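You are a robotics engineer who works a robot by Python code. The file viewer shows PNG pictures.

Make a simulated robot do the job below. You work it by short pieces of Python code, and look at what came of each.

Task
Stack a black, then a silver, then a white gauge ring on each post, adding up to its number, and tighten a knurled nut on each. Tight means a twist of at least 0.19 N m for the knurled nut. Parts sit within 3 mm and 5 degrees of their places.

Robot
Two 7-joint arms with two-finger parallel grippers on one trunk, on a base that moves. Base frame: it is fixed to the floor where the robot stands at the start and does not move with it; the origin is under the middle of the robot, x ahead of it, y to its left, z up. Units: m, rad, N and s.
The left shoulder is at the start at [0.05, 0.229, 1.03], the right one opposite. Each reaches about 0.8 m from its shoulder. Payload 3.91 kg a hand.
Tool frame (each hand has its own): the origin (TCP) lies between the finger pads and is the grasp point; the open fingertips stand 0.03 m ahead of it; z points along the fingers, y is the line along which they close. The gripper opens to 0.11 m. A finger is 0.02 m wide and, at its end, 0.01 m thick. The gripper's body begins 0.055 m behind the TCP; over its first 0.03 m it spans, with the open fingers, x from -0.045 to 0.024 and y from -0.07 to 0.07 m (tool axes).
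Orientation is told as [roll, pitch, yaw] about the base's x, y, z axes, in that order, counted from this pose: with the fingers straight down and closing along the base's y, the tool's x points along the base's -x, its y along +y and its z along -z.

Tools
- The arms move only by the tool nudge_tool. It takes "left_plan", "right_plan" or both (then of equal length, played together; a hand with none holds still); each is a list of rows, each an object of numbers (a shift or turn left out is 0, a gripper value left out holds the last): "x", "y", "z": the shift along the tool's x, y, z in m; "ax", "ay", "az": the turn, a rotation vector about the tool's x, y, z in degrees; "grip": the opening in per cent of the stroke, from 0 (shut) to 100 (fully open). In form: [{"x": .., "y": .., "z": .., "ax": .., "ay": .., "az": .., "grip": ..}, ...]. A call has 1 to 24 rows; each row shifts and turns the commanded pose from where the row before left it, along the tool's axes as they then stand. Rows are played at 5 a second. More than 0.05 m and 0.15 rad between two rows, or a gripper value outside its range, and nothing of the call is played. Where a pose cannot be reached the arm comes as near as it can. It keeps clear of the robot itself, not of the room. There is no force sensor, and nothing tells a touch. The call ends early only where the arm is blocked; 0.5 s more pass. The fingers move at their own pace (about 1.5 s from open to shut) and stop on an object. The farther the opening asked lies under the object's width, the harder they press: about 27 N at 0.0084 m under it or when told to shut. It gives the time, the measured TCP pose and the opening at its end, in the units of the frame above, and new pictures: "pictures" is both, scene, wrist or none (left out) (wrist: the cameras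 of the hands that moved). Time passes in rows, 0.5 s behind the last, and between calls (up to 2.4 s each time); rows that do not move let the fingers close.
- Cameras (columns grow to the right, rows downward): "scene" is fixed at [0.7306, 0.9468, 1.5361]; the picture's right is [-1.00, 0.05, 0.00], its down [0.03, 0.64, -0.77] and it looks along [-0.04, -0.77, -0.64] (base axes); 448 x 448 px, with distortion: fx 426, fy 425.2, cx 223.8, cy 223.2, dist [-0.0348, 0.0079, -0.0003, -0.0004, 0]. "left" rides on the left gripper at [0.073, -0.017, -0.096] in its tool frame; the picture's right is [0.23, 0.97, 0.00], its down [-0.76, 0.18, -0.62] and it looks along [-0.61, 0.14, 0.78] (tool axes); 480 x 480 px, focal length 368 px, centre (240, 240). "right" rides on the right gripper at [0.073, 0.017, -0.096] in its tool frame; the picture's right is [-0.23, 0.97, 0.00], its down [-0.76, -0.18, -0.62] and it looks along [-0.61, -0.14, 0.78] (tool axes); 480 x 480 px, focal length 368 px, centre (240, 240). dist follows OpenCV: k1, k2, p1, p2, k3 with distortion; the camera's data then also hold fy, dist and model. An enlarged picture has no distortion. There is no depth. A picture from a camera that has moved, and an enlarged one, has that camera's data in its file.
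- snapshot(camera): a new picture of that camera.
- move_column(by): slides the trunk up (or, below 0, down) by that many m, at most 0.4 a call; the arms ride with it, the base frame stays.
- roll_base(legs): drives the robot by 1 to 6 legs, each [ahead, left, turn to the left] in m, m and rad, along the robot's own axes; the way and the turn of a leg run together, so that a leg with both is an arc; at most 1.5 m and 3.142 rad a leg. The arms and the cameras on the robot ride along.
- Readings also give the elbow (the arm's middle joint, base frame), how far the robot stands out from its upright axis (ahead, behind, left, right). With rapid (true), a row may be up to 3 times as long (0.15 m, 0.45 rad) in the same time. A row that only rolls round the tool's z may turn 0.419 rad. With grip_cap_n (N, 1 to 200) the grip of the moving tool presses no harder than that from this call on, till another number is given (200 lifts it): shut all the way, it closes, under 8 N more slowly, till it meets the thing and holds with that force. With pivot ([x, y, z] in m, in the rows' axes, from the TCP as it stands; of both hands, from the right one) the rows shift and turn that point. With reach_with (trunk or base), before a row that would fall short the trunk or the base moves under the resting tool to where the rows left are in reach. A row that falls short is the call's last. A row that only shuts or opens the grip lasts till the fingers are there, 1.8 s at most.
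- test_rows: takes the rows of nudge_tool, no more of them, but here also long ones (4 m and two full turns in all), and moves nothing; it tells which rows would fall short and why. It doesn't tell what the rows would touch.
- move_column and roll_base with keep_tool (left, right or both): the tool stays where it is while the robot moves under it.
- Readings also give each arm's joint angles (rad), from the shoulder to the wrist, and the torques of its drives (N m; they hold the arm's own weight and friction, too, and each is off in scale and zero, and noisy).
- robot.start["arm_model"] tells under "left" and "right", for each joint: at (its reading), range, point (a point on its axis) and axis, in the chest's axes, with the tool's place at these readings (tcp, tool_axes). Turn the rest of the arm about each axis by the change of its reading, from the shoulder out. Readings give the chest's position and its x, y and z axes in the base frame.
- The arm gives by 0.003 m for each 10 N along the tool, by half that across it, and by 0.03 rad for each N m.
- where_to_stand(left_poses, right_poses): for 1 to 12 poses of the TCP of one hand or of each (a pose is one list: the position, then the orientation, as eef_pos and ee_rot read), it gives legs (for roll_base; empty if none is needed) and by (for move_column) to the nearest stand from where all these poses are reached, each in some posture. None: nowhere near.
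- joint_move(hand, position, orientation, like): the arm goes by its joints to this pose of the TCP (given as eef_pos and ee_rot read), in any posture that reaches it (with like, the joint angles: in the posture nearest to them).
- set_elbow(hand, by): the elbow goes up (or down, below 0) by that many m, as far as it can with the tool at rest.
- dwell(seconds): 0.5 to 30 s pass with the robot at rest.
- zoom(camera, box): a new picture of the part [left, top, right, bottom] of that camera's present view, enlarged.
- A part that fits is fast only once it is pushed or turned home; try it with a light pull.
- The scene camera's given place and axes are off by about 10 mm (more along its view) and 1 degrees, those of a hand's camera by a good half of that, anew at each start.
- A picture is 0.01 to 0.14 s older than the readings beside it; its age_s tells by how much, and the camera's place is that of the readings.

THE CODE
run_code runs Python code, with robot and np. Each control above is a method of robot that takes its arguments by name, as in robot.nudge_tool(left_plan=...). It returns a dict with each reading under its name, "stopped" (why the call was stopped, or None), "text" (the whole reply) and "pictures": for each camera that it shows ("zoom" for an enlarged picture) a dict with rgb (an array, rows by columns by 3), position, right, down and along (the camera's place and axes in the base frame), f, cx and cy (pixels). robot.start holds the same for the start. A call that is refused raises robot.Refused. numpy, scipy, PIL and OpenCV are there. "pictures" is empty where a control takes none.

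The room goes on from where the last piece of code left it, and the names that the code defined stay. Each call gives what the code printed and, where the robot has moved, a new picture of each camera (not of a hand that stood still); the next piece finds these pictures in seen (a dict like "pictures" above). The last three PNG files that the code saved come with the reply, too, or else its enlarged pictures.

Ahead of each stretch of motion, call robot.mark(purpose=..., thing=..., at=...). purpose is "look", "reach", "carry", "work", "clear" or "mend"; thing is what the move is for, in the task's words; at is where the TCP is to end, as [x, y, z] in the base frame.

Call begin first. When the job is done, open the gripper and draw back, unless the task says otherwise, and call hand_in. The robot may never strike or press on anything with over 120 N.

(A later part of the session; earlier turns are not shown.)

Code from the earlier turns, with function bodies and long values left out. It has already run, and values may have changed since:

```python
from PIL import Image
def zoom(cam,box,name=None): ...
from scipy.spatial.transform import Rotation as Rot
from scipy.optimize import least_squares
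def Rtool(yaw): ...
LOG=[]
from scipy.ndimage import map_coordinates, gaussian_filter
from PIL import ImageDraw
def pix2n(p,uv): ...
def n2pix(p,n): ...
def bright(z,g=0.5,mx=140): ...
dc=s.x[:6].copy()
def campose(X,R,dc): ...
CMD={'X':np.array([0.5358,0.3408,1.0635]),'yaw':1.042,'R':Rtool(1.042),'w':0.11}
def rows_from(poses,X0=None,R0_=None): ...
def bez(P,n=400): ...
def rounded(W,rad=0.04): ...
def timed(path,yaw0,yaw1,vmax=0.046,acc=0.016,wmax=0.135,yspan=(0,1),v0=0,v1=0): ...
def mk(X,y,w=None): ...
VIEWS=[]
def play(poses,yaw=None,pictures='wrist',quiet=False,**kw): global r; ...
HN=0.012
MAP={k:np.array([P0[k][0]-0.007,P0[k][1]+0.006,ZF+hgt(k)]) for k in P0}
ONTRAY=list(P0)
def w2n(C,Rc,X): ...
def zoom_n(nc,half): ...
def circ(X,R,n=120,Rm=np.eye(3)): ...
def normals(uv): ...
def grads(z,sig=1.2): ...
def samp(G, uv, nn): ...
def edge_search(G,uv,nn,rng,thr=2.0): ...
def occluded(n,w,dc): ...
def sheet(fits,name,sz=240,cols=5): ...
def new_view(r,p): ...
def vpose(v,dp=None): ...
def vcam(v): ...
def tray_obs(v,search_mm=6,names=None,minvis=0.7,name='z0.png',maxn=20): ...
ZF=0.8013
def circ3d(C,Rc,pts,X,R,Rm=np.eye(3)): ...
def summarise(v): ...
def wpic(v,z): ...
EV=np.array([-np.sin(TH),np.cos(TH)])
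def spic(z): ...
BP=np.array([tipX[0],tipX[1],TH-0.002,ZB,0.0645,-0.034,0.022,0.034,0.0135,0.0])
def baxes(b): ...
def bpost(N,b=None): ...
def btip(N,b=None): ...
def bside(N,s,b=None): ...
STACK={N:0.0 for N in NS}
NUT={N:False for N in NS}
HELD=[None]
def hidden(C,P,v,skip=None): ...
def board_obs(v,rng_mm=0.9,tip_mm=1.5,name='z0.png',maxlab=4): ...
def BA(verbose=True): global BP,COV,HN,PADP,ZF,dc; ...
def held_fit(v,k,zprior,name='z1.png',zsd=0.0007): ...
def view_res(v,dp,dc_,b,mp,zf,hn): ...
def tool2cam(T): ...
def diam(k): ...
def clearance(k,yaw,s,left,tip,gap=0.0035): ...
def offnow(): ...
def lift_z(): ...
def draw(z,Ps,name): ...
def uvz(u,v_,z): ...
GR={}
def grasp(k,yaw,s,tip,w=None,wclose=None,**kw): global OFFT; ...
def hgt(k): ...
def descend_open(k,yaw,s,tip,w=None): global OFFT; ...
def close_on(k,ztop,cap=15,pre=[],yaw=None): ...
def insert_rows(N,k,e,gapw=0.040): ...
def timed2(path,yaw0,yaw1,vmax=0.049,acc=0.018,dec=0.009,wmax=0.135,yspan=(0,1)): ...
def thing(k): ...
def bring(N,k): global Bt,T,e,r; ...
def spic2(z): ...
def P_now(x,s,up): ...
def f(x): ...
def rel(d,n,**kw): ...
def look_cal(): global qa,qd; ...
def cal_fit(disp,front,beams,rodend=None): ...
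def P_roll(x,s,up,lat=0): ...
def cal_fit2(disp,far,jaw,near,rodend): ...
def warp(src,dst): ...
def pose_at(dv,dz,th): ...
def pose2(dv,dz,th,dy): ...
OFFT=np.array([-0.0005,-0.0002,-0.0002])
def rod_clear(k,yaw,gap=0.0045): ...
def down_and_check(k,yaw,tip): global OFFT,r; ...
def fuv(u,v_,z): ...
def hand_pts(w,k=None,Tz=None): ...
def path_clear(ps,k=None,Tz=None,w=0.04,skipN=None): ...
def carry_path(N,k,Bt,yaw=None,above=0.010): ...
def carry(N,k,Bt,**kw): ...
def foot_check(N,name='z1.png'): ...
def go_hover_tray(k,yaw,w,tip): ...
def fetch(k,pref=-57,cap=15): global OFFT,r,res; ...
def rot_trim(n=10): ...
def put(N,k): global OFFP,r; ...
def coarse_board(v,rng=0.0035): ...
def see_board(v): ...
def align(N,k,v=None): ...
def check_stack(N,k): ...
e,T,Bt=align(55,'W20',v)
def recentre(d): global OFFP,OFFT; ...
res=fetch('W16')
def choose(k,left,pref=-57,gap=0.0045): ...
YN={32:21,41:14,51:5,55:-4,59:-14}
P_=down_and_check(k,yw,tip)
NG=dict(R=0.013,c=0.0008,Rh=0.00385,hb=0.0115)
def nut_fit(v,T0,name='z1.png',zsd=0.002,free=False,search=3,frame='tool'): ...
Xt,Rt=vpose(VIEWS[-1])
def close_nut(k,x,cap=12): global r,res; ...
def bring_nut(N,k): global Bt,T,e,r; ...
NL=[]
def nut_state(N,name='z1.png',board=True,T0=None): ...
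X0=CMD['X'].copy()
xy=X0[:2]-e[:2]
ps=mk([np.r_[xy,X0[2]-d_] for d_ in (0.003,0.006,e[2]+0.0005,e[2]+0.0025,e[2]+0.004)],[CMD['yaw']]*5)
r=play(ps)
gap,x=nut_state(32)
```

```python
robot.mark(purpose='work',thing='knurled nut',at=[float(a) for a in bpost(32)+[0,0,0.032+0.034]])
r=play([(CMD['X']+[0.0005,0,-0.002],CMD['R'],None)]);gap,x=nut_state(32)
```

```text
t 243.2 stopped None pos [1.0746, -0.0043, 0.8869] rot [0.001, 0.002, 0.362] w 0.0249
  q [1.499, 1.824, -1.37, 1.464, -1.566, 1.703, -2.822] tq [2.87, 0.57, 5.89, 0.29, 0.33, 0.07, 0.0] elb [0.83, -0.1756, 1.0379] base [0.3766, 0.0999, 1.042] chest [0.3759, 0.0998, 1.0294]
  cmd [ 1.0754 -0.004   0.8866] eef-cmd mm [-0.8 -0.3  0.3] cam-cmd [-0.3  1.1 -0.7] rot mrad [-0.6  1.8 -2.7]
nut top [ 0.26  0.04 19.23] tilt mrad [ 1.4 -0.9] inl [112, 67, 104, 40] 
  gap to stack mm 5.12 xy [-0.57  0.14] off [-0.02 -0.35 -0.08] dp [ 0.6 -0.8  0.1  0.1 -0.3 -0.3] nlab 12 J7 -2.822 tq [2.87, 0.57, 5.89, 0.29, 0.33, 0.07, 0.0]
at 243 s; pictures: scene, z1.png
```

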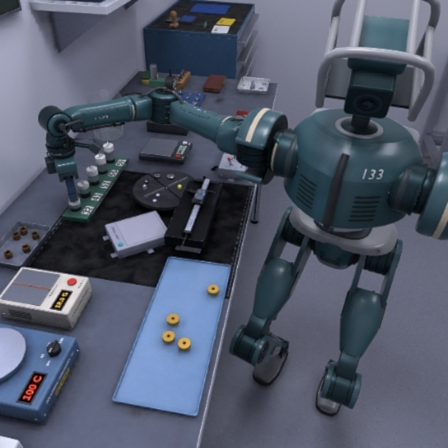

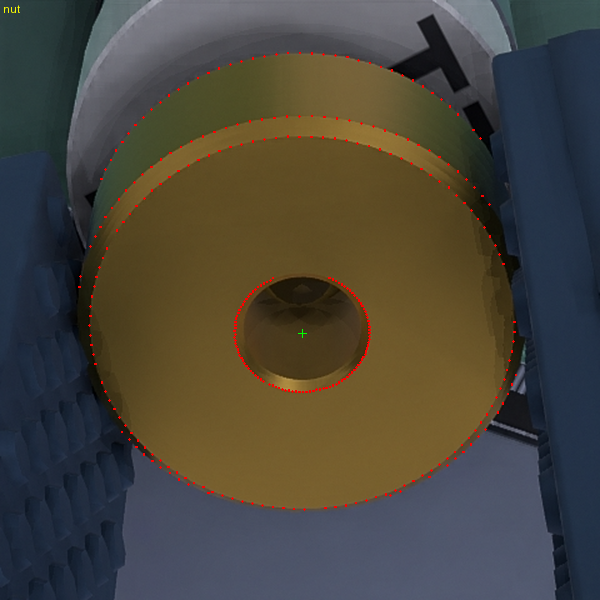

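```python
r=play([(CMD['X']+[0.0002,0,-0.0015],CMD['R'],None),(CMD['X']+[0.0002,0,-0.003],CMD['R'],None)]);gap,x=nut_state(32)
```

```text
t 243.7 stopped None pos [1.076, -0.0035, 0.8845] rot [0.001, 0.002, 0.362] w 0.025
  q [1.496, 1.824, -1.375, 1.464, -1.564, 1.696, -2.824] tq [2.29, 0.18, 5.43, 0.11, 0.51, 0.07, -0.02] elb [0.829, -0.1739, 1.0366] base [0.3766, 0.0999, 1.042] chest [0.376, 0.0998, 1.0294]
  cmd [ 1.0756 -0.004   0.8836] eef-cmd mm [0.4 0.5 0.9] cam-cmd [ 0.2 -0.2  1.3] rot mrad [-0.1  0.3 -3.1]
nut top [ 0.22  0.05 19.16] tilt mrad [ 1.9 -3.7] inl [116, 70, 102, 41] 
  gap to stack mm 4.05 xy [-0.32  0.12] off [-0.03 -0.35  1.81] dp [-0.3 -0.5  0.7 -0.   0.  -0. ] nlab 12 J7 -2.824 tq [2.29, 0.18, 5.43, 0.11, 0.51, 0.07, -0.02]
at 244 s; pictures: scene, z1.png
```

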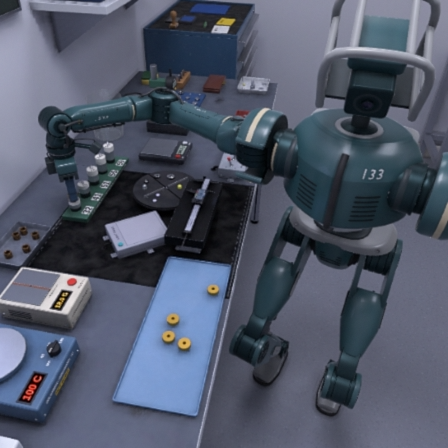

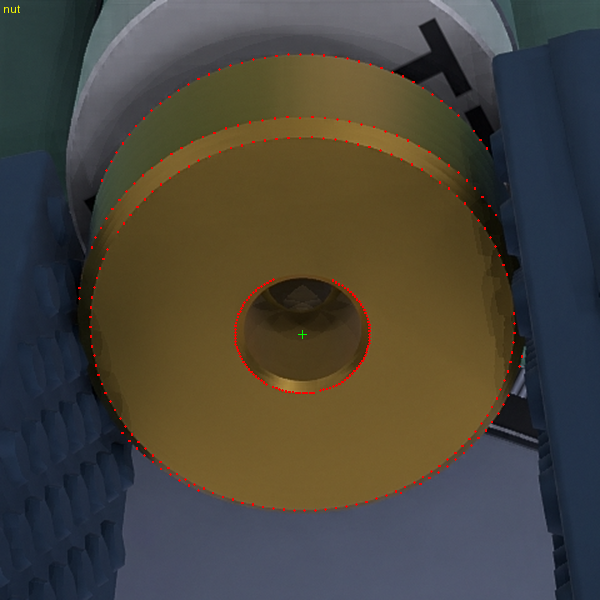

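```python
def roll_rows(ang,X=None,y0=None,step=0.41):
    """ang>0: clockwise from above"""
    X=CMD['X'] if X is None else X;y0=CMD['yaw'] if y0 is None else y0
    n=int(np.ceil((abs(ang)+0.3)/step));wts=np.ones(n)
    if n>2: wts[0]=wts[-1]=0.62
    a=np.cumsum(wts)/wts.sum()*ang;assert np.abs(np.diff(np.r_[0,a])).max()<0.4189
    return [(X.copy(),Rtool(y0-ai),None) for ai in a],y0-ang
ps,yw=roll_rows(5.65);print(len(ps),path_clear(ps,w=0.036,skipN=32))
t=robot.test_rows(right_plan=rows_from(ps));print(t['text'])
if 'every row' in t['text']:
    r=play(ps,yw);gap,x=nut_state(32)
```

```text
15 (np.float64(0.018576990409715347), 'post41', 10)
every row is in reach
t 247.2 stopped None pos [1.0752, -0.0046, 0.8844] rot [0.005, -0.002, 0.999] w 0.0249
  q [1.499, 1.826, -1.375, 1.463, -1.562, 1.696, 2.82] tq [2.75, 0.41, 6.26, 0.05, 0.26, 0.08, 0.06] elb [0.8308, -0.1767, 1.0347] base [0.3766, 0.0999, 1.042] chest [0.3749, 0.1004, 1.0272]
  cmd [ 1.0756 -0.004   0.8836] eef-cmd mm [-0.4 -0.6  0.8] cam-cmd [-0.3  0.3  0.3] rot mrad [6.5 1.3 0.7]
nut top [ 0.16  0.05 19.26] tilt mrad [2.2 1.8] inl [108, 83, 109, 41] 
  gap to stack mm 2.16 xy [ 0.03 -0.27] off [ 0.19 -0.74  0.12] dp [ 0.6 -0.6 -0.4 -0.1 -0.1  0.5] nlab 8 J7 2.82 tq [2.75, 0.41, 6.26, 0.05, 0.26, 0.08, 0.06]
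at 247 s; pictures: scene, right, z1.png
```

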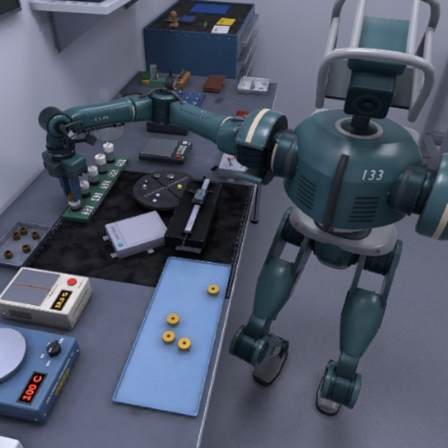

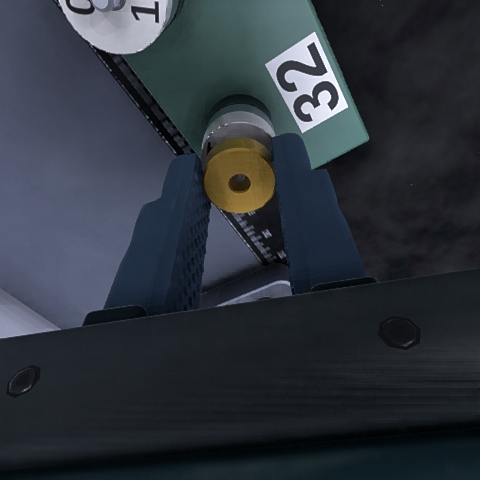

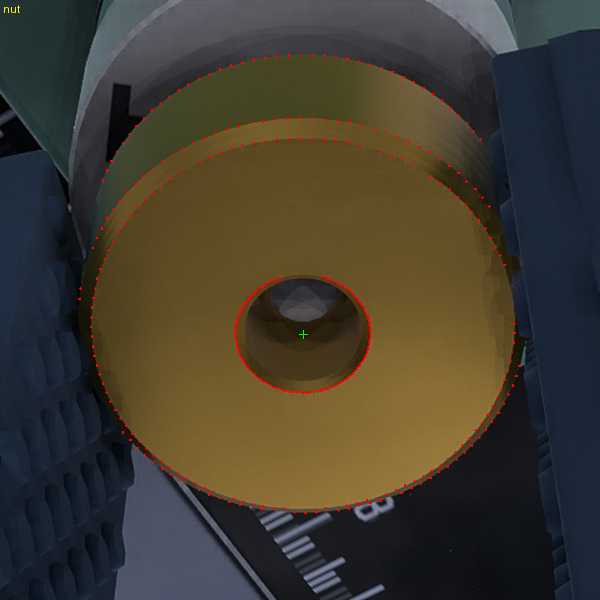

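```python
def tip_depth(v,x,name='z2.png',lo=0.0,hi=0.0065):
    C,Rc=campose(np.zeros(3),np.eye(3),dc);T=x[:3];z=zoom_n(w2n(C,Rc,T)[0],40);im=z['rgb'].astype(float)
    blue=gaussian_filter((im[...,2]+5)/(im.mean(2)+5),1.0);Rm=Rot.from_rotvec([x[3],x[4],0]).as_matrix()
    a=np.arange(120)*2*np.pi/120;m=np.cos(a-np.arctan2(C[1],C[0]))<-0.75;ds=np.arange(lo,hi,0.00002);sc_=[]
    G=grads(z,0.9)
    for d_ in ds:
        uv=n2pix(z,w2n(C,Rc,circ(T+Rm[:,2]*d_,0.002,Rm=Rm)));nn=normals(uv)
        f=lambda q:map_coordinates(blue,[q[:,1]-.5,q[:,0]-.5],order=1)
        sc_.append((samp(G,uv[m],nn[m]).mean())*max((f(uv[m]-nn[m]*4)-f(uv[m]+nn[m]*4)).mean(),0.001))
    d_=ds[int(np.argmax(sc_))]
    if name:
        I=Image.fromarray(bright(z,0.6,160)).resize((960,960),Image.BICUBIC);dr=ImageDraw.Draw(I)
        for u,v_ in 2*n2pix(z,w2n(C,Rc,circ(T+Rm[:,2]*d_,0.002,24,Rm=Rm))): dr.ellipse([u-1,v_-1,u+1,v_+1],fill=(255,0,0))
        I.crop((300,300,660,660)).resize((540,540),Image.BICUBIC).save(name)
    print('  tip below nut top mm',round(d_*1000,2),'score',round(max(sc_),2));return d_
tip_depth(VIEWS[-1],x)
```

```text
tip below nut top mm 5.02 score 16.52
at 247 s; pictures: z2.png
```

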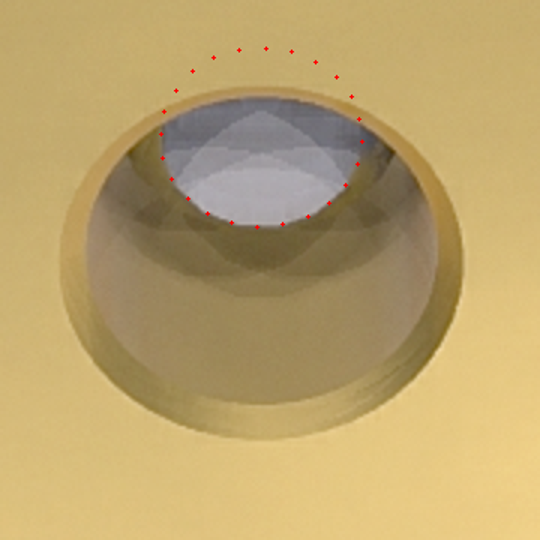

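```python
def rewind(N,dz=0.0,j7=-2.85,cap=12,close=True):
    global r
    v=VIEWS[-1];Xt,Rt=vpose(v);ex=(Xt+Rt[:,2]*0.024-bpost(N))[:2];dxy=-0.6*ex if np.linalg.norm(ex)>0.0004 else np.zeros(2)
    ang=r['right_joint angles'][6]-j7;X0=CMD['X'].copy()
    ps,yw=roll_rows(-(ang-0.12));X1=X0+np.r_[dxy,dz];yw+=0.12
    ps=[(X0,CMD['R'],0.034)]+ps+[(X1,Rtool(yw),None)]+([(X1,Rtool(yw),0.015)] if close else [])
    r=play(ps,yw,grip_cap_n=cap);assert not r['stopped']
def stroke(ang=5.7):
    global r
    ps,yw=roll_rows(ang);r=play(ps,yw);assert not r['stopped']
def gauge(N,name='z2.png'):
    gap,x=nut_state(N,name=None);d_=tip_depth(VIEWS[-1],x,name);return d_
rewind(32,-0.001);d0=gauge(32,'z1.png');stroke();d1=gauge(32)
```

```text
t 252.0 stopped None pos [1.0756, -0.004, 0.8824] rot [0.0, 0.002, 0.388] w 0.0257
  q [1.487, 1.826, -1.375, 1.464, -1.56, 1.688, -2.847] tq [3.0, 0.35, 5.98, 0.17, 0.27, 0.05, 0.02] elb [0.8318, -0.1744, 1.0377] base [0.3766, 0.0999, 1.042] chest [0.3771, 0.1009, 1.0297]
  cmd [ 1.0756 -0.004   0.8826] eef-cmd mm [-0.   0.  -0.2] cam-cmd [ 0.4 -0.1 -0.9] rot mrad [0.8 1.5 0.7]
nut top [ 0.11  0.04 18.17] tilt mrad [ 0.7 -0.2] inl [117, 76, 101, 43] 
  gap to stack mm 2.03 xy [ 0.12 -0.06] off [ 0.26 -0.48 -0.09] dp [ 0.1 -0.5  0.5 -0.  -0.   0.1] nlab 12 J7 -2.847 tq [3.0, 0.35, 5.98, 0.17, 0.27, 0.05, 0.02]
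  tip below nut top mm 5.02 score 13.08
t 255.5 stopped None pos [1.0756, -0.0046, 0.8814] rot [0.003, 0.0, 0.967] w 0.0257
  q [1.47, 1.827, -1.358, 1.464, -1.555, 1.688, 2.855] tq [3.31, 0.74, 7.26, 0.03, 0.15, -0.06, 0.06] elb [0.832, -0.179, 1.0372] base [0.3766, 0.0999, 1.042] chest [0.3754, 0.1016, 1.0273]
  cmd [ 1.0756 -0.004   0.8826] eef-cmd mm [-0.  -0.6 -1.2] cam-cmd [ 0.5  0.2 -0.7] rot mrad [ 1.2 -1.2 -2. ]
nut top [ 0.13  0.06 18.14] tilt mrad [0.7 1.4] inl [111, 87, 104, 42] 
  gap to stack mm 1.24 xy [-0.03 -0.05] off [ 0.06 -0.39 -0.87] dp [-0.2 -0.2  0.1 -0.  -0.   0.4] nlab 8 J7 2.855 tq [3.31, 0.74, 7.26, 0.03, 0.15, -0.06, 0.06]
  tip below nut top mm 4.1 score 19.74
at 255 s; pictures: scene, z1.png, z2.png
```

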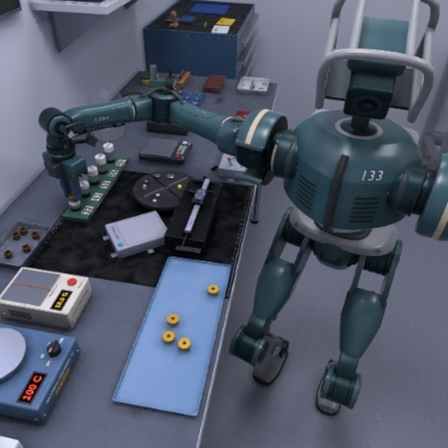

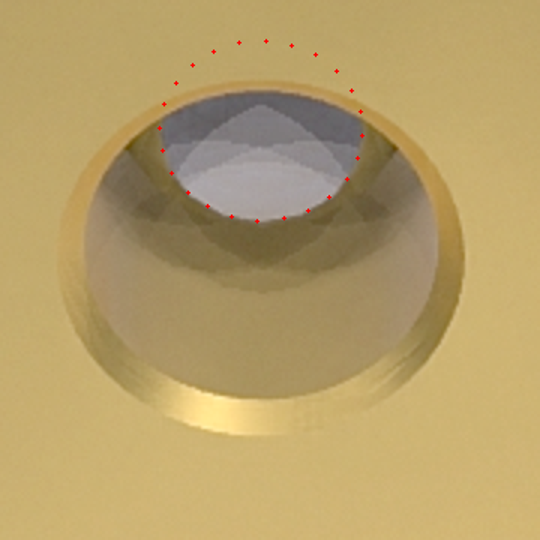

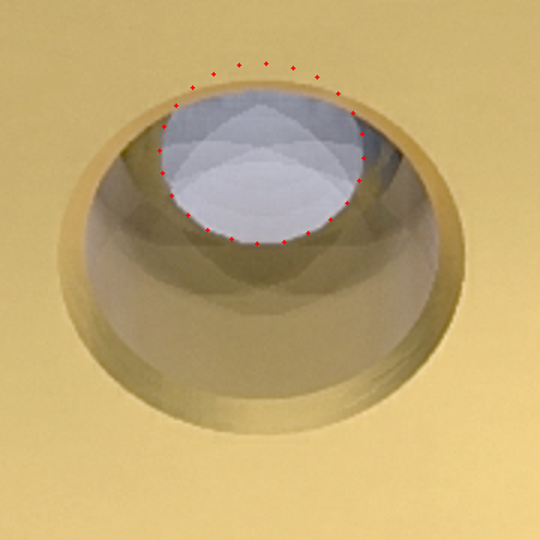

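```python
rewind(32,-0.001);d0=gauge(32,'z1.png');stroke();d1=gauge(32)
```

```text
t 260.4 stopped None pos [1.0748, -0.0055, 0.8828] rot [0.001, 0.003, 0.393] w 0.0257
  q [1.545, 1.824, -1.422, 1.466, -1.576, 1.696, -2.854] tq [2.86, -0.48, 6.17, 0.22, 0.41, -0.01, -0.07] elb [0.8322, -0.1773, 1.0317] base [0.3766, 0.0999, 1.042] chest [0.3752, 0.1014, 1.0306]
  cmd [ 1.0756 -0.004   0.8816] eef-cmd mm [-0.8 -1.5  1.2] cam-cmd [-0.5 -0.3 -1.3] rot mrad [0.4 0.6 3.1]
nut top [ 0.19  0.03 17.52] tilt mrad [1.1 0.5] inl [116, 71, 98, 43] 
  gap to stack mm 1.24 xy [0.05 0.01] off [ 0.21 -0.39 -0.53] dp [ 0.9  0.5 -0.5  0.2 -0.3 -0.3] nlab 12 J7 -2.854 tq [2.86, -0.48, 6.17, 0.22, 0.41, -0.01, -0.07]
  tip below nut top mm 4.1 score 16.69
t 263.9 stopped None pos [1.0764, -0.005, 0.8809] rot [0.004, -0.001, 0.976] w 0.0256
  q [1.496, 1.826, -1.388, 1.464, -1.559, 1.682, 2.847] tq [3.42, 0.31, 7.25, -0.13, 0.13, -0.08, 0.05] elb [0.8288, -0.1782, 1.0387] base [0.3766, 0.0999, 1.042] chest [0.3769, 0.1004, 1.0285]
  cmd [ 1.0756 -0.004   0.8816] eef-cmd mm [ 0.8 -1.  -0.7] cam-cmd [ 0.7 -1.4 -0.4] rot mrad [ 4.3  1.3 -2.2]
nut top [ 0.19  0.07 17.66] tilt mrad [3.7 3.2] inl [114, 88, 101, 43] 
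  gap to stack mm 0.71 xy [-0.03 -0.28] off [ 0.17 -0.69 -0.96] dp [-0.6  0.5 -0.4  0.   0.   0.5] nlab 8 J7 2.847 tq [3.42, 0.31, 7.25, -0.13, 0.13, -0.08, 0.05]
  tip below nut top mm 3.18 score 23.48
at 264 s; pictures: scene, z1.png, z2.png
```

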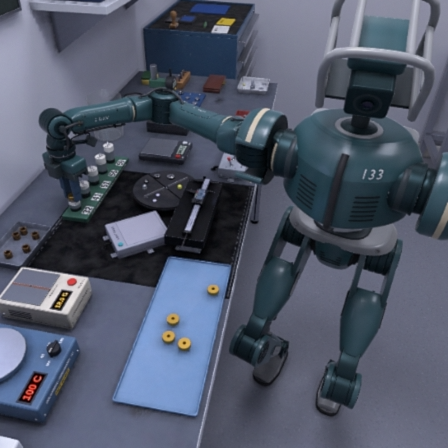

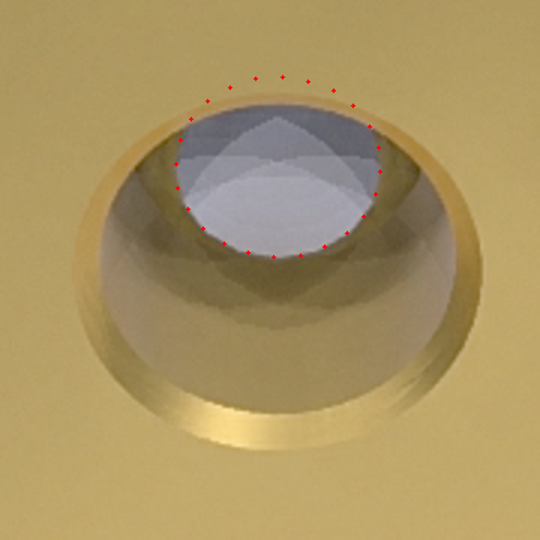

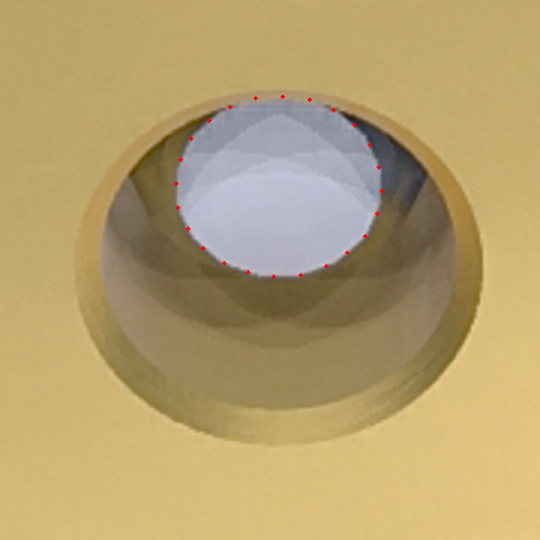

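```python
rewind(32,-0.0007);stroke(1.6);d1=gauge(32)
zs=zoom('scene',[55,175,105,225]);Image.fromarray(bright(zs,0.7,220)).resize((896,896),Image.BICUBIC).save('z0.png')
```

```text
t 269.0 stopped None pos [1.0753, -0.0057, 0.8806] rot [0.002, 0.001, 0.392] w 0.0251
  q [1.445, 1.829, -1.346, 1.466, -1.548, 1.677, -2.852] tq [2.99, 0.74, 6.06, -0.01, 0.31, 0.08, -0.01] elb [0.8298, -0.1749, 1.0399] base [0.3766, 0.0999, 1.042] chest [0.3755, 0.1004, 1.0265]
  cmd [ 1.0756 -0.004   0.8809] eef-cmd mm [-0.3 -1.7 -0.3] cam-cmd [ 0.2 -0.4 -1.5] rot mrad [ 2.  -1.2  3.7]
t 270.4 stopped None pos [1.0754, -0.0038, 0.8818] rot [0.002, 0.001, -1.209] w 0.025
  q [1.518, 1.826, -1.405, 1.47, -1.569, 1.686, -1.248] tq [2.58, -0.1, 6.27, -0.26, 0.23, 0.29, -0.02] elb [0.8302, -0.1763, 1.0378] base [0.3766, 0.0999, 1.042] chest [0.3766, 0.101, 1.0296]
  cmd [ 1.0756 -0.004   0.8809] eef-cmd mm [-0.2  0.2  0.9] cam-cmd [-0.5 -0.3 -0.6] rot mrad [-0.9 -2.6  2.6]
nut top [-0.27  0.06 18.26] tilt mrad [1.3 1. ] inl [108, 87, 103, 42] 
  gap to stack mm 0.19 xy [-0.01 -0.09] off [-0.19 -0.29 -0.19] dp [ 0.2 -0.3 -0.3  0.2 -0.1  7.8] nlab 14 J7 -1.248 tq [2.58, -0.1, 6.27, -0.26, 0.23, 0.29, -0.02]
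  tip below nut top mm 2.92 score 28.33
at 270 s; pictures: scene, right, z2.png, z0.png
```

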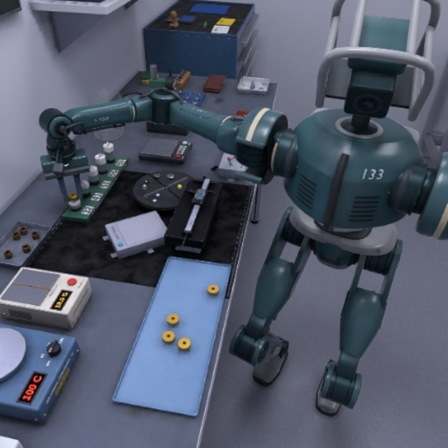

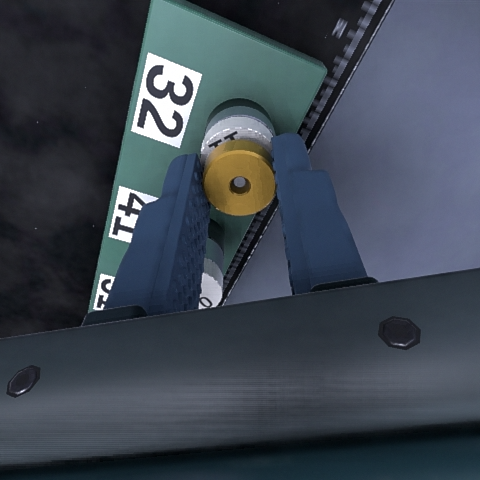

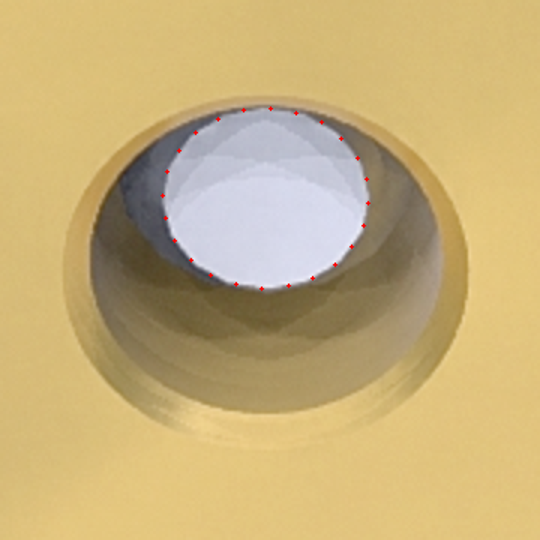

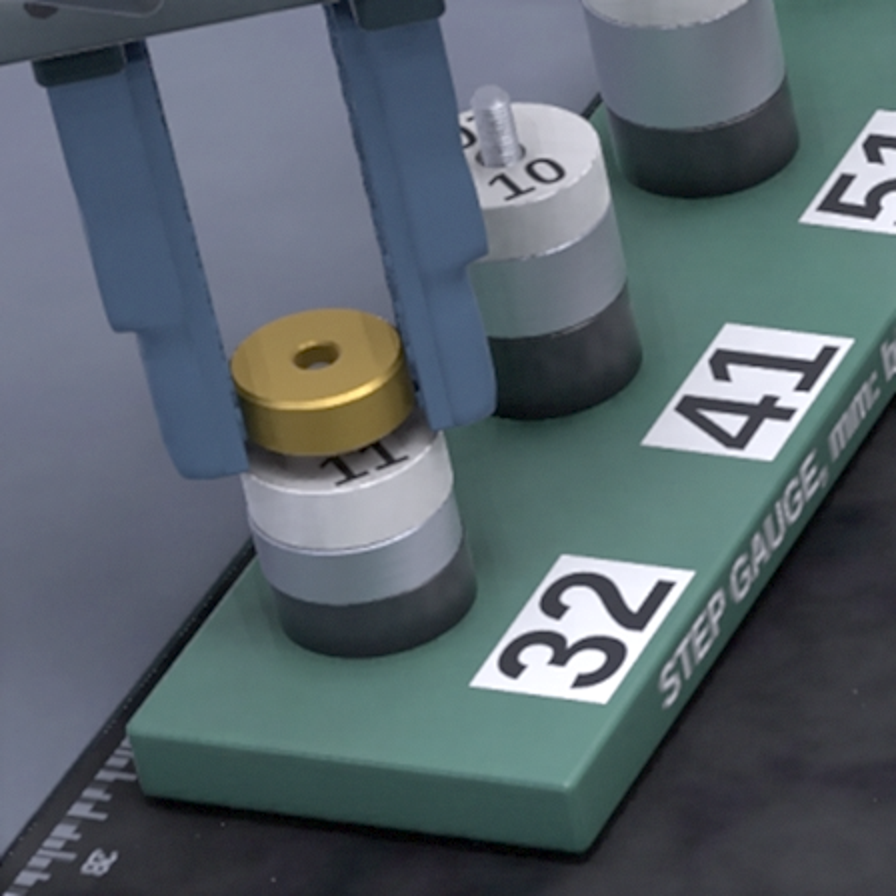

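```python
VIEWS.pop();stroke(4.15);d1=gauge(32,'z1.png')
if abs(r['right_joint torques'][6])<0.12:
    rewind(32,-0.0006,j7=-1.6);stroke(1.9);d1=gauge(32)
```

```text
t 273.0 stopped None pos [1.0754, -0.0041, 0.8813] rot [-0.001, 0.003, 0.921] w 0.025
  q [1.517, 1.826, -1.403, 1.468, -1.571, 1.689, 2.904] tq [3.42, 0.31, 7.32, 0.05, 0.04, -0.08, 0.01] elb [0.8302, -0.1763, 1.0378] base [0.3766, 0.0999, 1.042] chest [0.3767, 0.1009, 1.0295]
  cmd [ 1.0756 -0.004   0.8809] eef-cmd mm [-0.2 -0.1  0.4] cam-cmd [ 0.9 -0.7 -0.7] rot mrad [-1.5  0.8 -0.6]
nut top [-0.14  0.06 18.34] tilt mrad [-0.8 -1.8] inl [111, 82, 99, 41] 
  gap to stack mm -0.37 xy [-0.05 -0.49] off [-0.05 -1.03 -0.59] dp [-0.4 -0.6 -0.4 -0.2 -0.1  1.2] nlab 8 J7 2.904 tq [3.42, 0.31, 7.32, 0.05, 0.04, -0.08, 0.01]
  tip below nut top mm 2.26 score 28.28
t 277.4 stopped None pos [1.0755, -0.0049, 0.8808] rot [-0.005, 0.001, -0.852] w 0.0253
  q [1.527, 1.822, -1.412, 1.464, -1.573, 1.693, -1.606] tq [2.89, -0.51, 6.19, -0.09, 0.26, 0.2, -0.03] elb [0.8324, -0.1748, 1.0361] base [0.3766, 0.0999, 1.042] chest [0.3766, 0.1009, 1.03]
  cmd [ 1.0757 -0.0037  0.8803] eef-cmd mm [-0.2 -1.2  0.5] cam-cmd [-0.4 -1.6  0.2] rot mrad [-1.9  3.2  5.9]
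t 279.1 stopped None pos [1.0763, -0.0049, 0.8801] rot [-0.004, 0.001, -2.757] w 0.0252
  q [1.482, 1.826, -1.375, 1.463, -1.557, 1.681, 0.295] tq [2.71, 0.52, 6.27, 0.22, 0.34, 0.02, 0.08] elb [0.8326, -0.1749, 1.037] base [0.3766, 0.0999, 1.042] chest [0.3762, 0.1015, 1.0279]
  cmd [ 1.0757 -0.0037  0.8803] eef-cmd mm [ 0.6 -1.2 -0.2] cam-cmd [-1.  -1.1  0.1] rot mrad [ 4.2  3.2 -0. ]
nut top [-0.1   0.05 18.49] tilt mrad [-2.9  2.5] inl [113, 76, 119, 42] 
  gap to stack mm -0.73 xy [0.25 0.02] off [ 0.33 -0.82 -0.1 ] dp [ 0.5  0.4 -0.   0.8 -0.1  1.8] nlab 4 J7 0.295 tq [2.71, 0.52, 6.27, 0.22, 0.34, 0.02, 0.08]
  tip below nut top mm 1.92 score 44.77
at 279 s; pictures: scene, right, z1.png, z2.png
```

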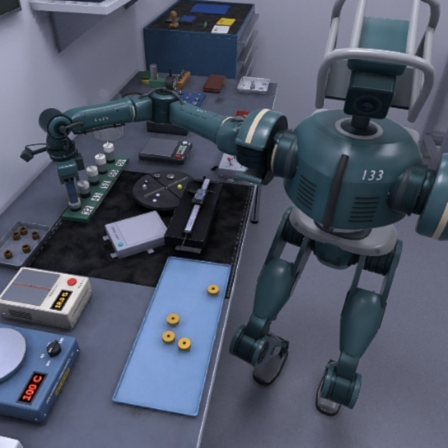

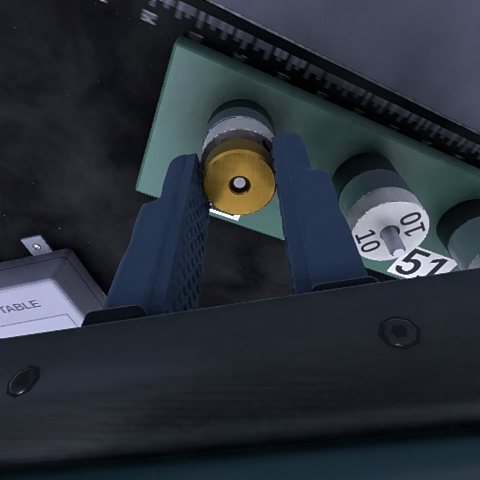

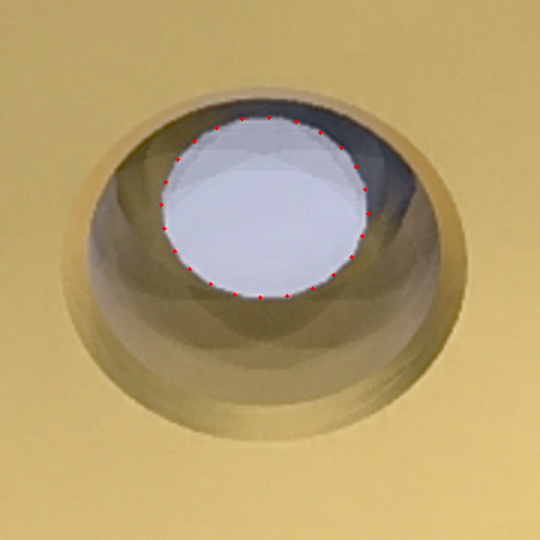

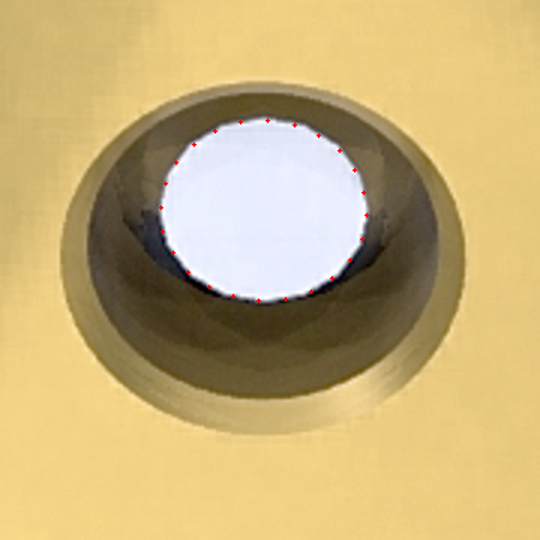

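```python
s_=robot.snapshot(camera='right');print([k for k in s_ if k!='pictures'],s_['text'][:200])
stroke(0.5);d1=gauge(32)
```

```text
['stopped', 'text', 'taken'] taken
t 280.1 stopped None pos [1.0763, -0.005, 0.88] rot [-0.003, -0.004, 3.028] w 0.0253
  q [1.504, 1.822, -1.393, 1.461, -1.564, 1.688, 0.796] tq [3.11, -1.14, 6.79, 0.42, 0.61, -0.3, 0.04] elb [0.8333, -0.1767, 1.0345] base [0.3766, 0.0999, 1.042] chest [0.3753, 0.1008, 1.0276]
  cmd [ 1.0757 -0.0037  0.8803] eef-cmd mm [ 0.6 -1.3 -0.3] cam-cmd [ 0.1 -0.7 -1.3] rot mrad [ 0.6  4.1 -0.7]
nut top [ 0.01  0.08 18.59] tilt mrad [-1.3  0.9] inl [116, 82, 120, 42] 
  gap to stack mm -1.44 xy [-0.02 -0.1 ] off [ 0.05 -0.91 -0.75] dp [-0.3  0.1  0.1  0.8 -0.8  0.6] nlab 8 J7 0.796 tq [3.11, -1.14, 6.79, 0.42, 0.61, -0.3, 0.04]
  tip below nut top mm 1.84 score 53.0
at 280 s; pictures: scene, right, z2.png
```

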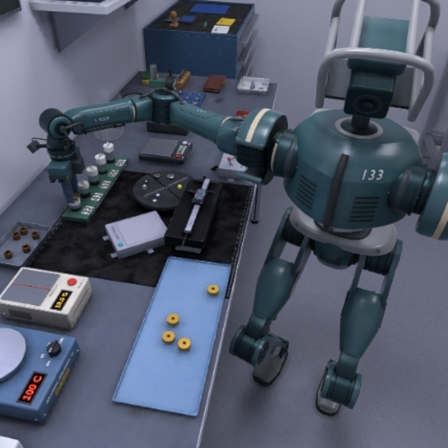

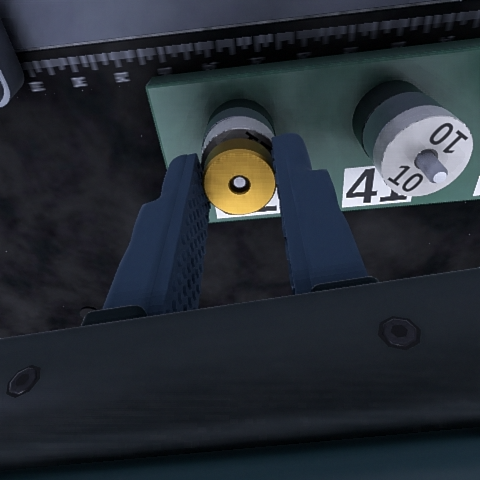

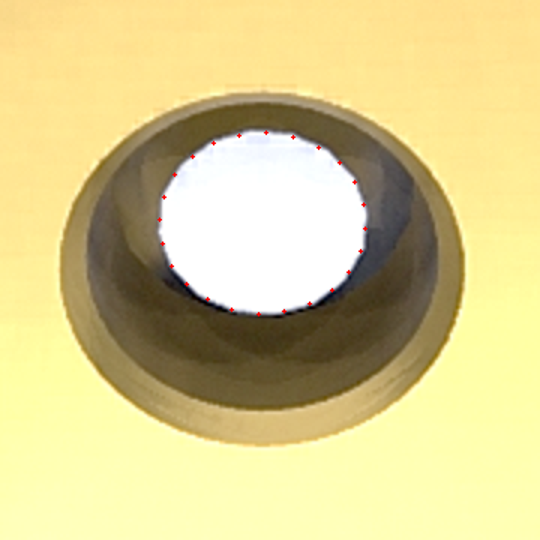

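```python
stroke(1.0);d1=gauge(32)
```

```text
t 281.2 stopped None pos [1.0758, -0.0044, 0.88] rot [0.005, 0.001, 2.029] w 0.0254
  q [1.497, 1.822, -1.391, 1.463, -1.564, 1.686, 1.796] tq [3.13, -0.92, 6.78, -0.17, 0.36, -0.3, 0.12] elb [0.8345, -0.1745, 1.04] base [0.3766, 0.0999, 1.042] chest [0.3765, 0.1013, 1.0285]
  cmd [ 1.0757 -0.0037  0.8803] eef-cmd mm [ 0.1 -0.7 -0.3] cam-cmd [-0.5  0.2 -0.4] rot mrad [-2.   5.1  3.9]
nut top [ 0.67  0.08 18.45] tilt mrad [6.2 2.9] inl [118, 89, 99, 43] 
  gap to stack mm -1.34 xy [ 0.75 -0.64] off [ 0.57 -0.81 -0.67] dp [ 0.8 -0.6 -0.3  0.1 -0.2  0.9] nlab 6 J7 1.796 tq [3.13, -0.92, 6.78, -0.17, 0.36, -0.3, 0.12]
  tip below nut top mm 1.88 score 34.07
at 281 s; pictures: scene, right, z2.png
```

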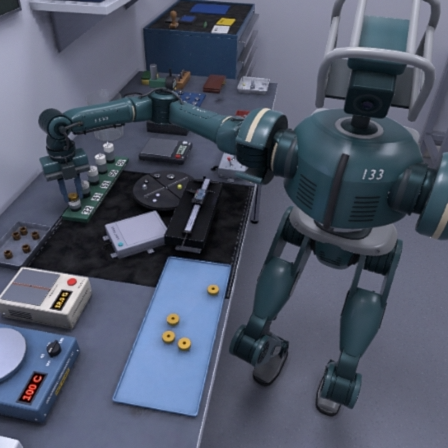

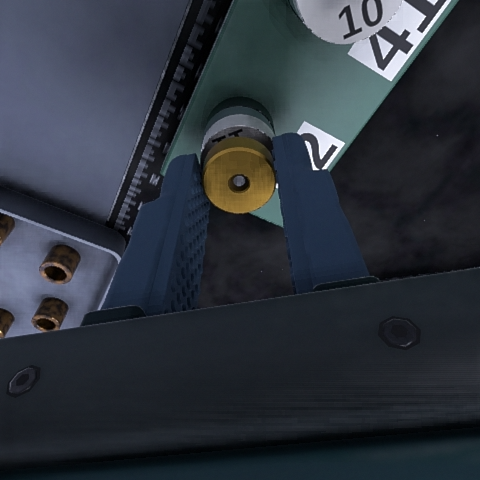

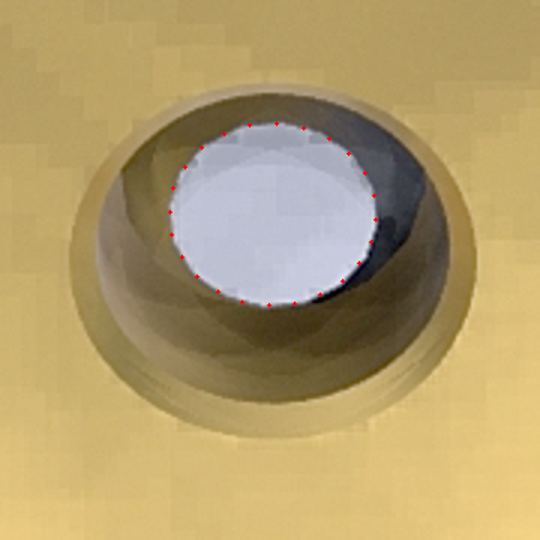

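```python
def tq_samples(n=2):
    out=[]
    for i in range(n):
        d_=robot.dwell(seconds=0.5);out.append((d_['right_joint torques'][6],d_['right_joint angles'][6]))
    print('  dwell',out);return out
ps,yw=roll_rows(0.45);r=play([(CMD['X'],CMD['R'],0.012)]+ps,yw,grip_cap_n=200);d1=gauge(32)
print('free J7 torque mean',np.mean([l[2]['right_joint torques'][6] for l in LOG[:70] if abs(l[2]['right_joint torques'][6])<0.1]),np.std([l[2]['right_joint torques'][6] for l in LOG[:70] if abs(l[2]['right_joint torques'][6])<0.1]))
```

```text
t 282.5 stopped None pos [1.0746, -0.0031, 0.881] rot [0.003, -0.003, 1.579] w 0.025
  q [1.529, 1.822, -1.412, 1.466, -1.571, 1.689, 2.246] tq [2.66, 0.3, 6.17, -0.17, 0.25, 0.09, 0.2] elb [0.8333, -0.1752, 1.0385] base [0.3766, 0.0999, 1.042] chest [0.3766, 0.1015, 1.0287]
  cmd [ 1.0757 -0.0037  0.8803] eef-cmd mm [-1.1  0.6  0.7] cam-cmd [-0.   0.7 -1.1] rot mrad [ 3.5 -0.   3.8]
nut top [ 1.25  0.07 18.47] tilt mrad [2.7 2.4] inl [112, 86, 107, 41] 
  gap to stack mm -0.99 xy [-0.19 -0.1 ] off [-0.2   0.27 -0.25] dp [ 0.4 -0.4 -0.1 -0.  -0.1  0.4] nlab 8 J7 2.246 tq [2.66, 0.3, 6.17, -0.17, 0.25, 0.09, 0.2]
  tip below nut top mm 1.86 score 34.22
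free J7 torque mean 0.0013432835820895526 0.03286769145311083
at 282 s; pictures: scene, right, z2.png
```

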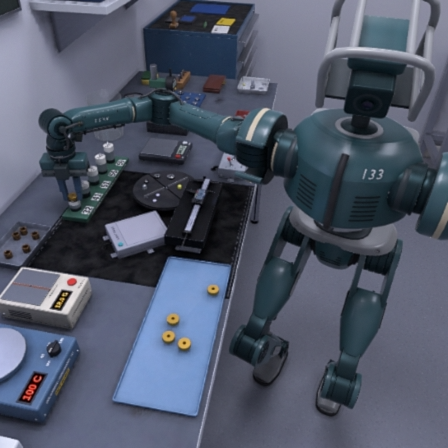

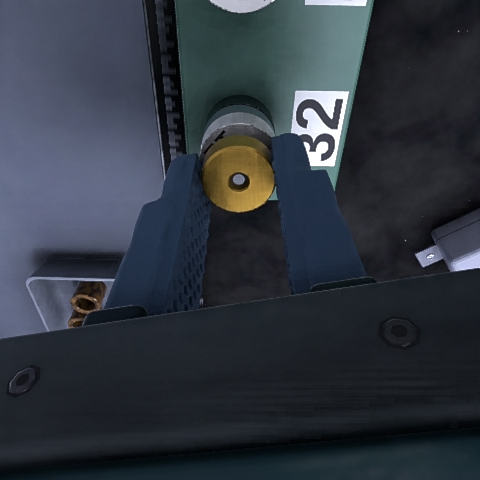

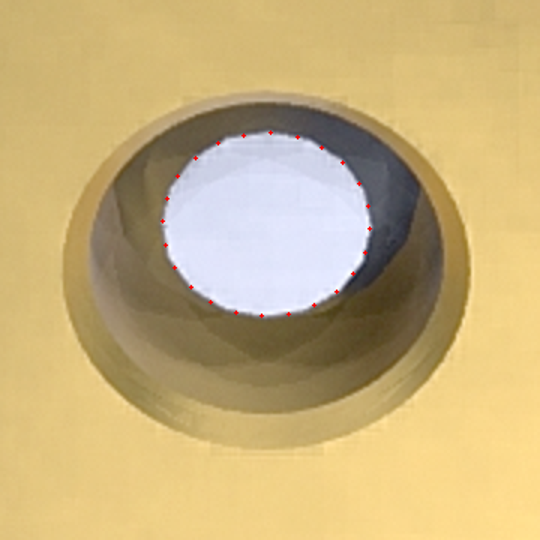

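```python
o=tq_samples(5)
```

```text
dwell [(0.1, 2.246), (0.11, 2.246), (0.0, 2.248), (0.03, 2.248), (0.07, 2.248)]
at 285 s; pictures: scene
```

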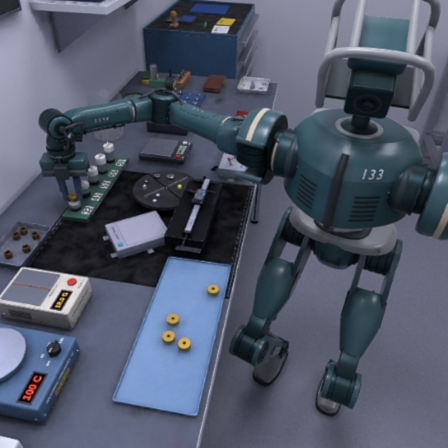

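```python
y0=CMD['yaw'];r=play([(CMD['X'],Rtool(y0-0.22),None),(CMD['X'],Rtool(y0-0.63),None)],y0-0.63);d1=gauge(32)
```

```text
t 285.9 stopped None pos [1.0757, -0.004, 0.881] rot [0.002, 0.002, 0.947] w 0.025
  q [1.484, 1.826, -1.382, 1.464, -1.56, 1.679, 2.876] tq [2.62, -0.08, 6.16, 0.39, 0.77, 0.48, 0.21] elb [0.8323, -0.1788, 1.0389] base [0.3766, 0.0999, 1.042] chest [0.3768, 0.1014, 1.0287]
  cmd [ 1.0757 -0.0037  0.8803] eef-cmd mm [ 0.  -0.3  0.7] cam-cmd [ 0.1  0.7 -0.8] rot mrad [1.2 1.6 1.4]
nut top [ 0.84  0.07 18.39] tilt mrad [-2.7  4. ] inl [108, 86, 102, 41] 
  gap to stack mm -1.02 xy [ 0.12 -0.31] off [ 0.6  -0.5  -0.33] dp [ 0.6 -0.7 -0.3 -0.1 -0.2  1. ] nlab 8 J7 2.876 tq [2.62, -0.08, 6.16, 0.39, 0.77, 0.48, 0.21]
  tip below nut top mm 1.86 score 30.51
at 286 s; pictures: scene, right, z2.png
```

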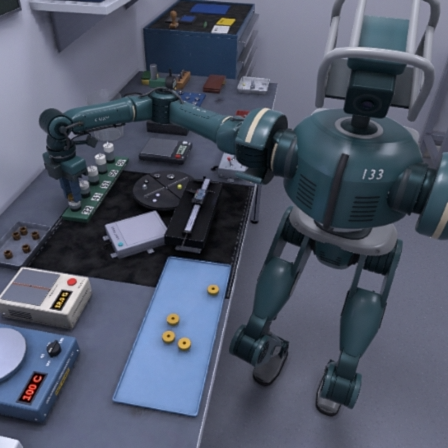

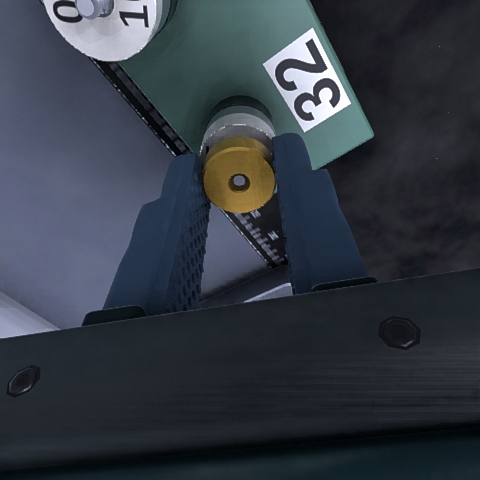

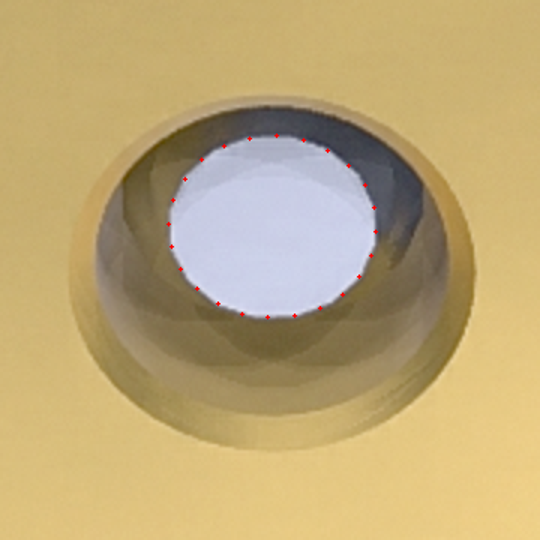

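```python
def timed3(path,yaw0,yaw1,lead=1,tail=1,wmax=0.147,**kw):
    vmax=0.049
    while True:
        X,_=timed2(path,0,0,vmax=vmax,**kw);n=len(X)
        w=np.ones(n);w[:lead]=0.5;w[n-tail:]=0.4;st_=w/w.sum()*(yaw1-yaw0)
        if np.abs(st_).max()<=wmax: return X,yaw0+np.cumsum(st_)
        vmax*=0.97
def pick_yaw(k,target):
    best=None
    for yw in np.arange(target-50,target+51,2):
        m=min(clearance(k,np.radians(yw),0,ONTRAY,0.004,0.0045),rod_clear(k,np.radians(yw))-0.006)
        sc_=min(m*1000,5.5)-0.03*abs(yw-target)
        if best is None or sc_>best[0]: best=(sc_,yw,m)
    return best[1:]
def release_and_fetch(N,k,Nnext):
    global r,x
    X0=CMD['X'].copy();y0=np.degrees(CMD['yaw']);yw,m=pick_yaw(k,round((y0+YN[Nnext])/2));print(k,'yaw',round(y0),'->',yw,'->',YN[Nnext],'clear',round(m*1000,1));assert m>0.003
    NUT[N]=True;HELD[0]=None;close=MAP[k][:2]@EV<0.47;tgt=np.r_[MAP[k][:2]-OFFT[:2],ZF+HN+0.048]
    zclear=btip(N)[2]+0.04;z1=0.95 if close else 0.94;zt=max(z1,zclear+0.03)
    X,y=timed3(rounded([X0,np.r_[X0[:2],zt],np.r_[tgt[:2],z1],tgt],[zt-zclear,0.035 if close else 0.06]),CMD['yaw'],np.radians(yw))
    ps=mk(X,y);c=path_clear(ps,w=0.035,skipN=N);print(' rows',len(ps),'clear',c);assert c[0]>0.01 and len(ps)<=24
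    t=robot.test_rows(right_plan=rows_from(ps));assert 'every row' in t['text'],t['text']
    robot.mark(purpose='clear',thing='knurled nut',at=[float(a) for a in X0+[0,0,0.04]])
    r=play([(X0,CMD['R'],0.035)],quiet=True)
    v=new_view(r,r['pictures']['right']);x,_=nut_fit(v,x[:3],name=None);tip_depth(v,x,None);VIEWS.pop()
    robot.mark(purpose='reach',thing='knurled nut',at=[float(MAP[k][0]),float(MAP[k][1]),float(ZF+0.034)])
    r=play(ps,y[-1]);assert not r['stopped']
    nut_hover(k)
def nut_xy(k,v):
    Xt,Rt=vpose(v);x,inl=nut_fit(v,(MAP[k]-Xt)@Rt-[0,0,0.0007],name=None);assert min(inl[:3])>50
    C,_=vcam(v);W_=Xt+Rt@x[:3];return x,C+(W_-C)*(MAP[k][2]-C[2])/(W_[2]-C[2])
def nut_hover(k):
    global r,x,OFFT
    v=new_view(r,r['pictures']['right']);x,W_=nut_xy(k,v);err=(W_-MAP[k])[:2];print(' seen - map',(err*1000).round(2));assert np.abs(err).max()<0.003
    cur=offnow()-np.r_[err,0];assert np.abs(cur).max()<0.004,cur
    tgt=np.r_[MAP[k][:2],ZF+0.034]-(0.8*cur+0.2*OFFT);tgt[2]=ZF+0.034-(0.5*cur[2]+0.5*OFFT[2])
    X,y=timed(bez([CMD['X'],np.r_[tgt[:2],CMD['X'][2]-0.008],tgt]),CMD['yaw'],CMD['yaw'],acc=0.007,vmax=0.016)
    r=play(mk(X,y),quiet=True);assert not r['stopped']
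    v=new_view(r,r['pictures']['right']);x,W_=nut_xy(k,v);OFFT=offnow()-np.r_[(W_-MAP[k])[:2],0];print(' off',(OFFT*1000).round(1),r['right_joint torques'])
    assert np.abs(x[:2]).max()<0.002 and abs(x[2]-0.0193)<0.002
    close_nut(k,x)
x=np.r_[HELD[0][1],0,0];release_and_fetch(32,'N3',41)
```

```text
N3 yaw -306 -> -146 -> 14 clear 7.3
 rows 21 clear (np.float64(0.03461877751137014), 'post41', 0)
nut top [ 0.49 -0.44 18.61] tilt mrad [ 1.2 -0.1] inl [114, 113, 102, 46] 
  tip below nut top mm 1.86 score 30.17
t 291.4 stopped None pos [0.7919, 0.3799, 0.8677] rot [-0.008, 0.0, -2.538] w 0.0353
  q [1.518, 0.866, -1.412, 1.838, -1.571, 1.688, 1.407] tq [12.56, -0.14, 6.18, -0.1, 0.21, 0.05, 0.0] elb [0.9017, 0.1002, 1.0172] base [0.3766, 0.0999, 1.042] chest [0.376, 0.0992, 1.0287]
  cmd [0.7921 0.3812 0.8653] eef-cmd mm [-0.2 -1.3  2.4] cam-cmd [-1.5 -1.3  0.1] rot mrad [5.8 5.1 8.9]
nut top [ 2.5   0.66 49.13] tilt mrad [-5.9  2.6] inl [114, 114, 120, 46] 
 seen - map [ 0.5  -0.48]
nut top [ 0.54 -0.17 19.89] tilt mrad [-5.   3.2] inl [117, 94, 120, 46] 
 off [-1.4 -1.2  1.2] [12.72, -0.55, 6.13, 0.8, 0.12, 0.01, 0.05]
t 293.8 stopped None pos [0.7949, 0.3813, 0.8372] rot [-0.007, -0.002, -2.544] w 0.0257
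  q [1.464, 0.869, -1.436, 1.834, -1.621, 1.634, 1.4] tq [12.87, -0.32, 6.02, 0.48, 0.2, 0.09, 0.0] elb [0.9024, 0.0978, 1.011] base [0.3766, 0.0999, 1.042] chest [0.376, 0.0993, 1.0287]
  cmd [0.7941 0.3823 0.8355] eef-cmd mm [ 0.8 -1.   1.7] cam-cmd [-1.5 -1.5 -0.1] rot mrad [4.1 5.7 4.9]
nut top [ 0.02  0.05 19.11] tilt mrad [-1.2  2.7] inl [117, 76, 120, 43]
at 294 s; pictures: scene, right, z1.png
```

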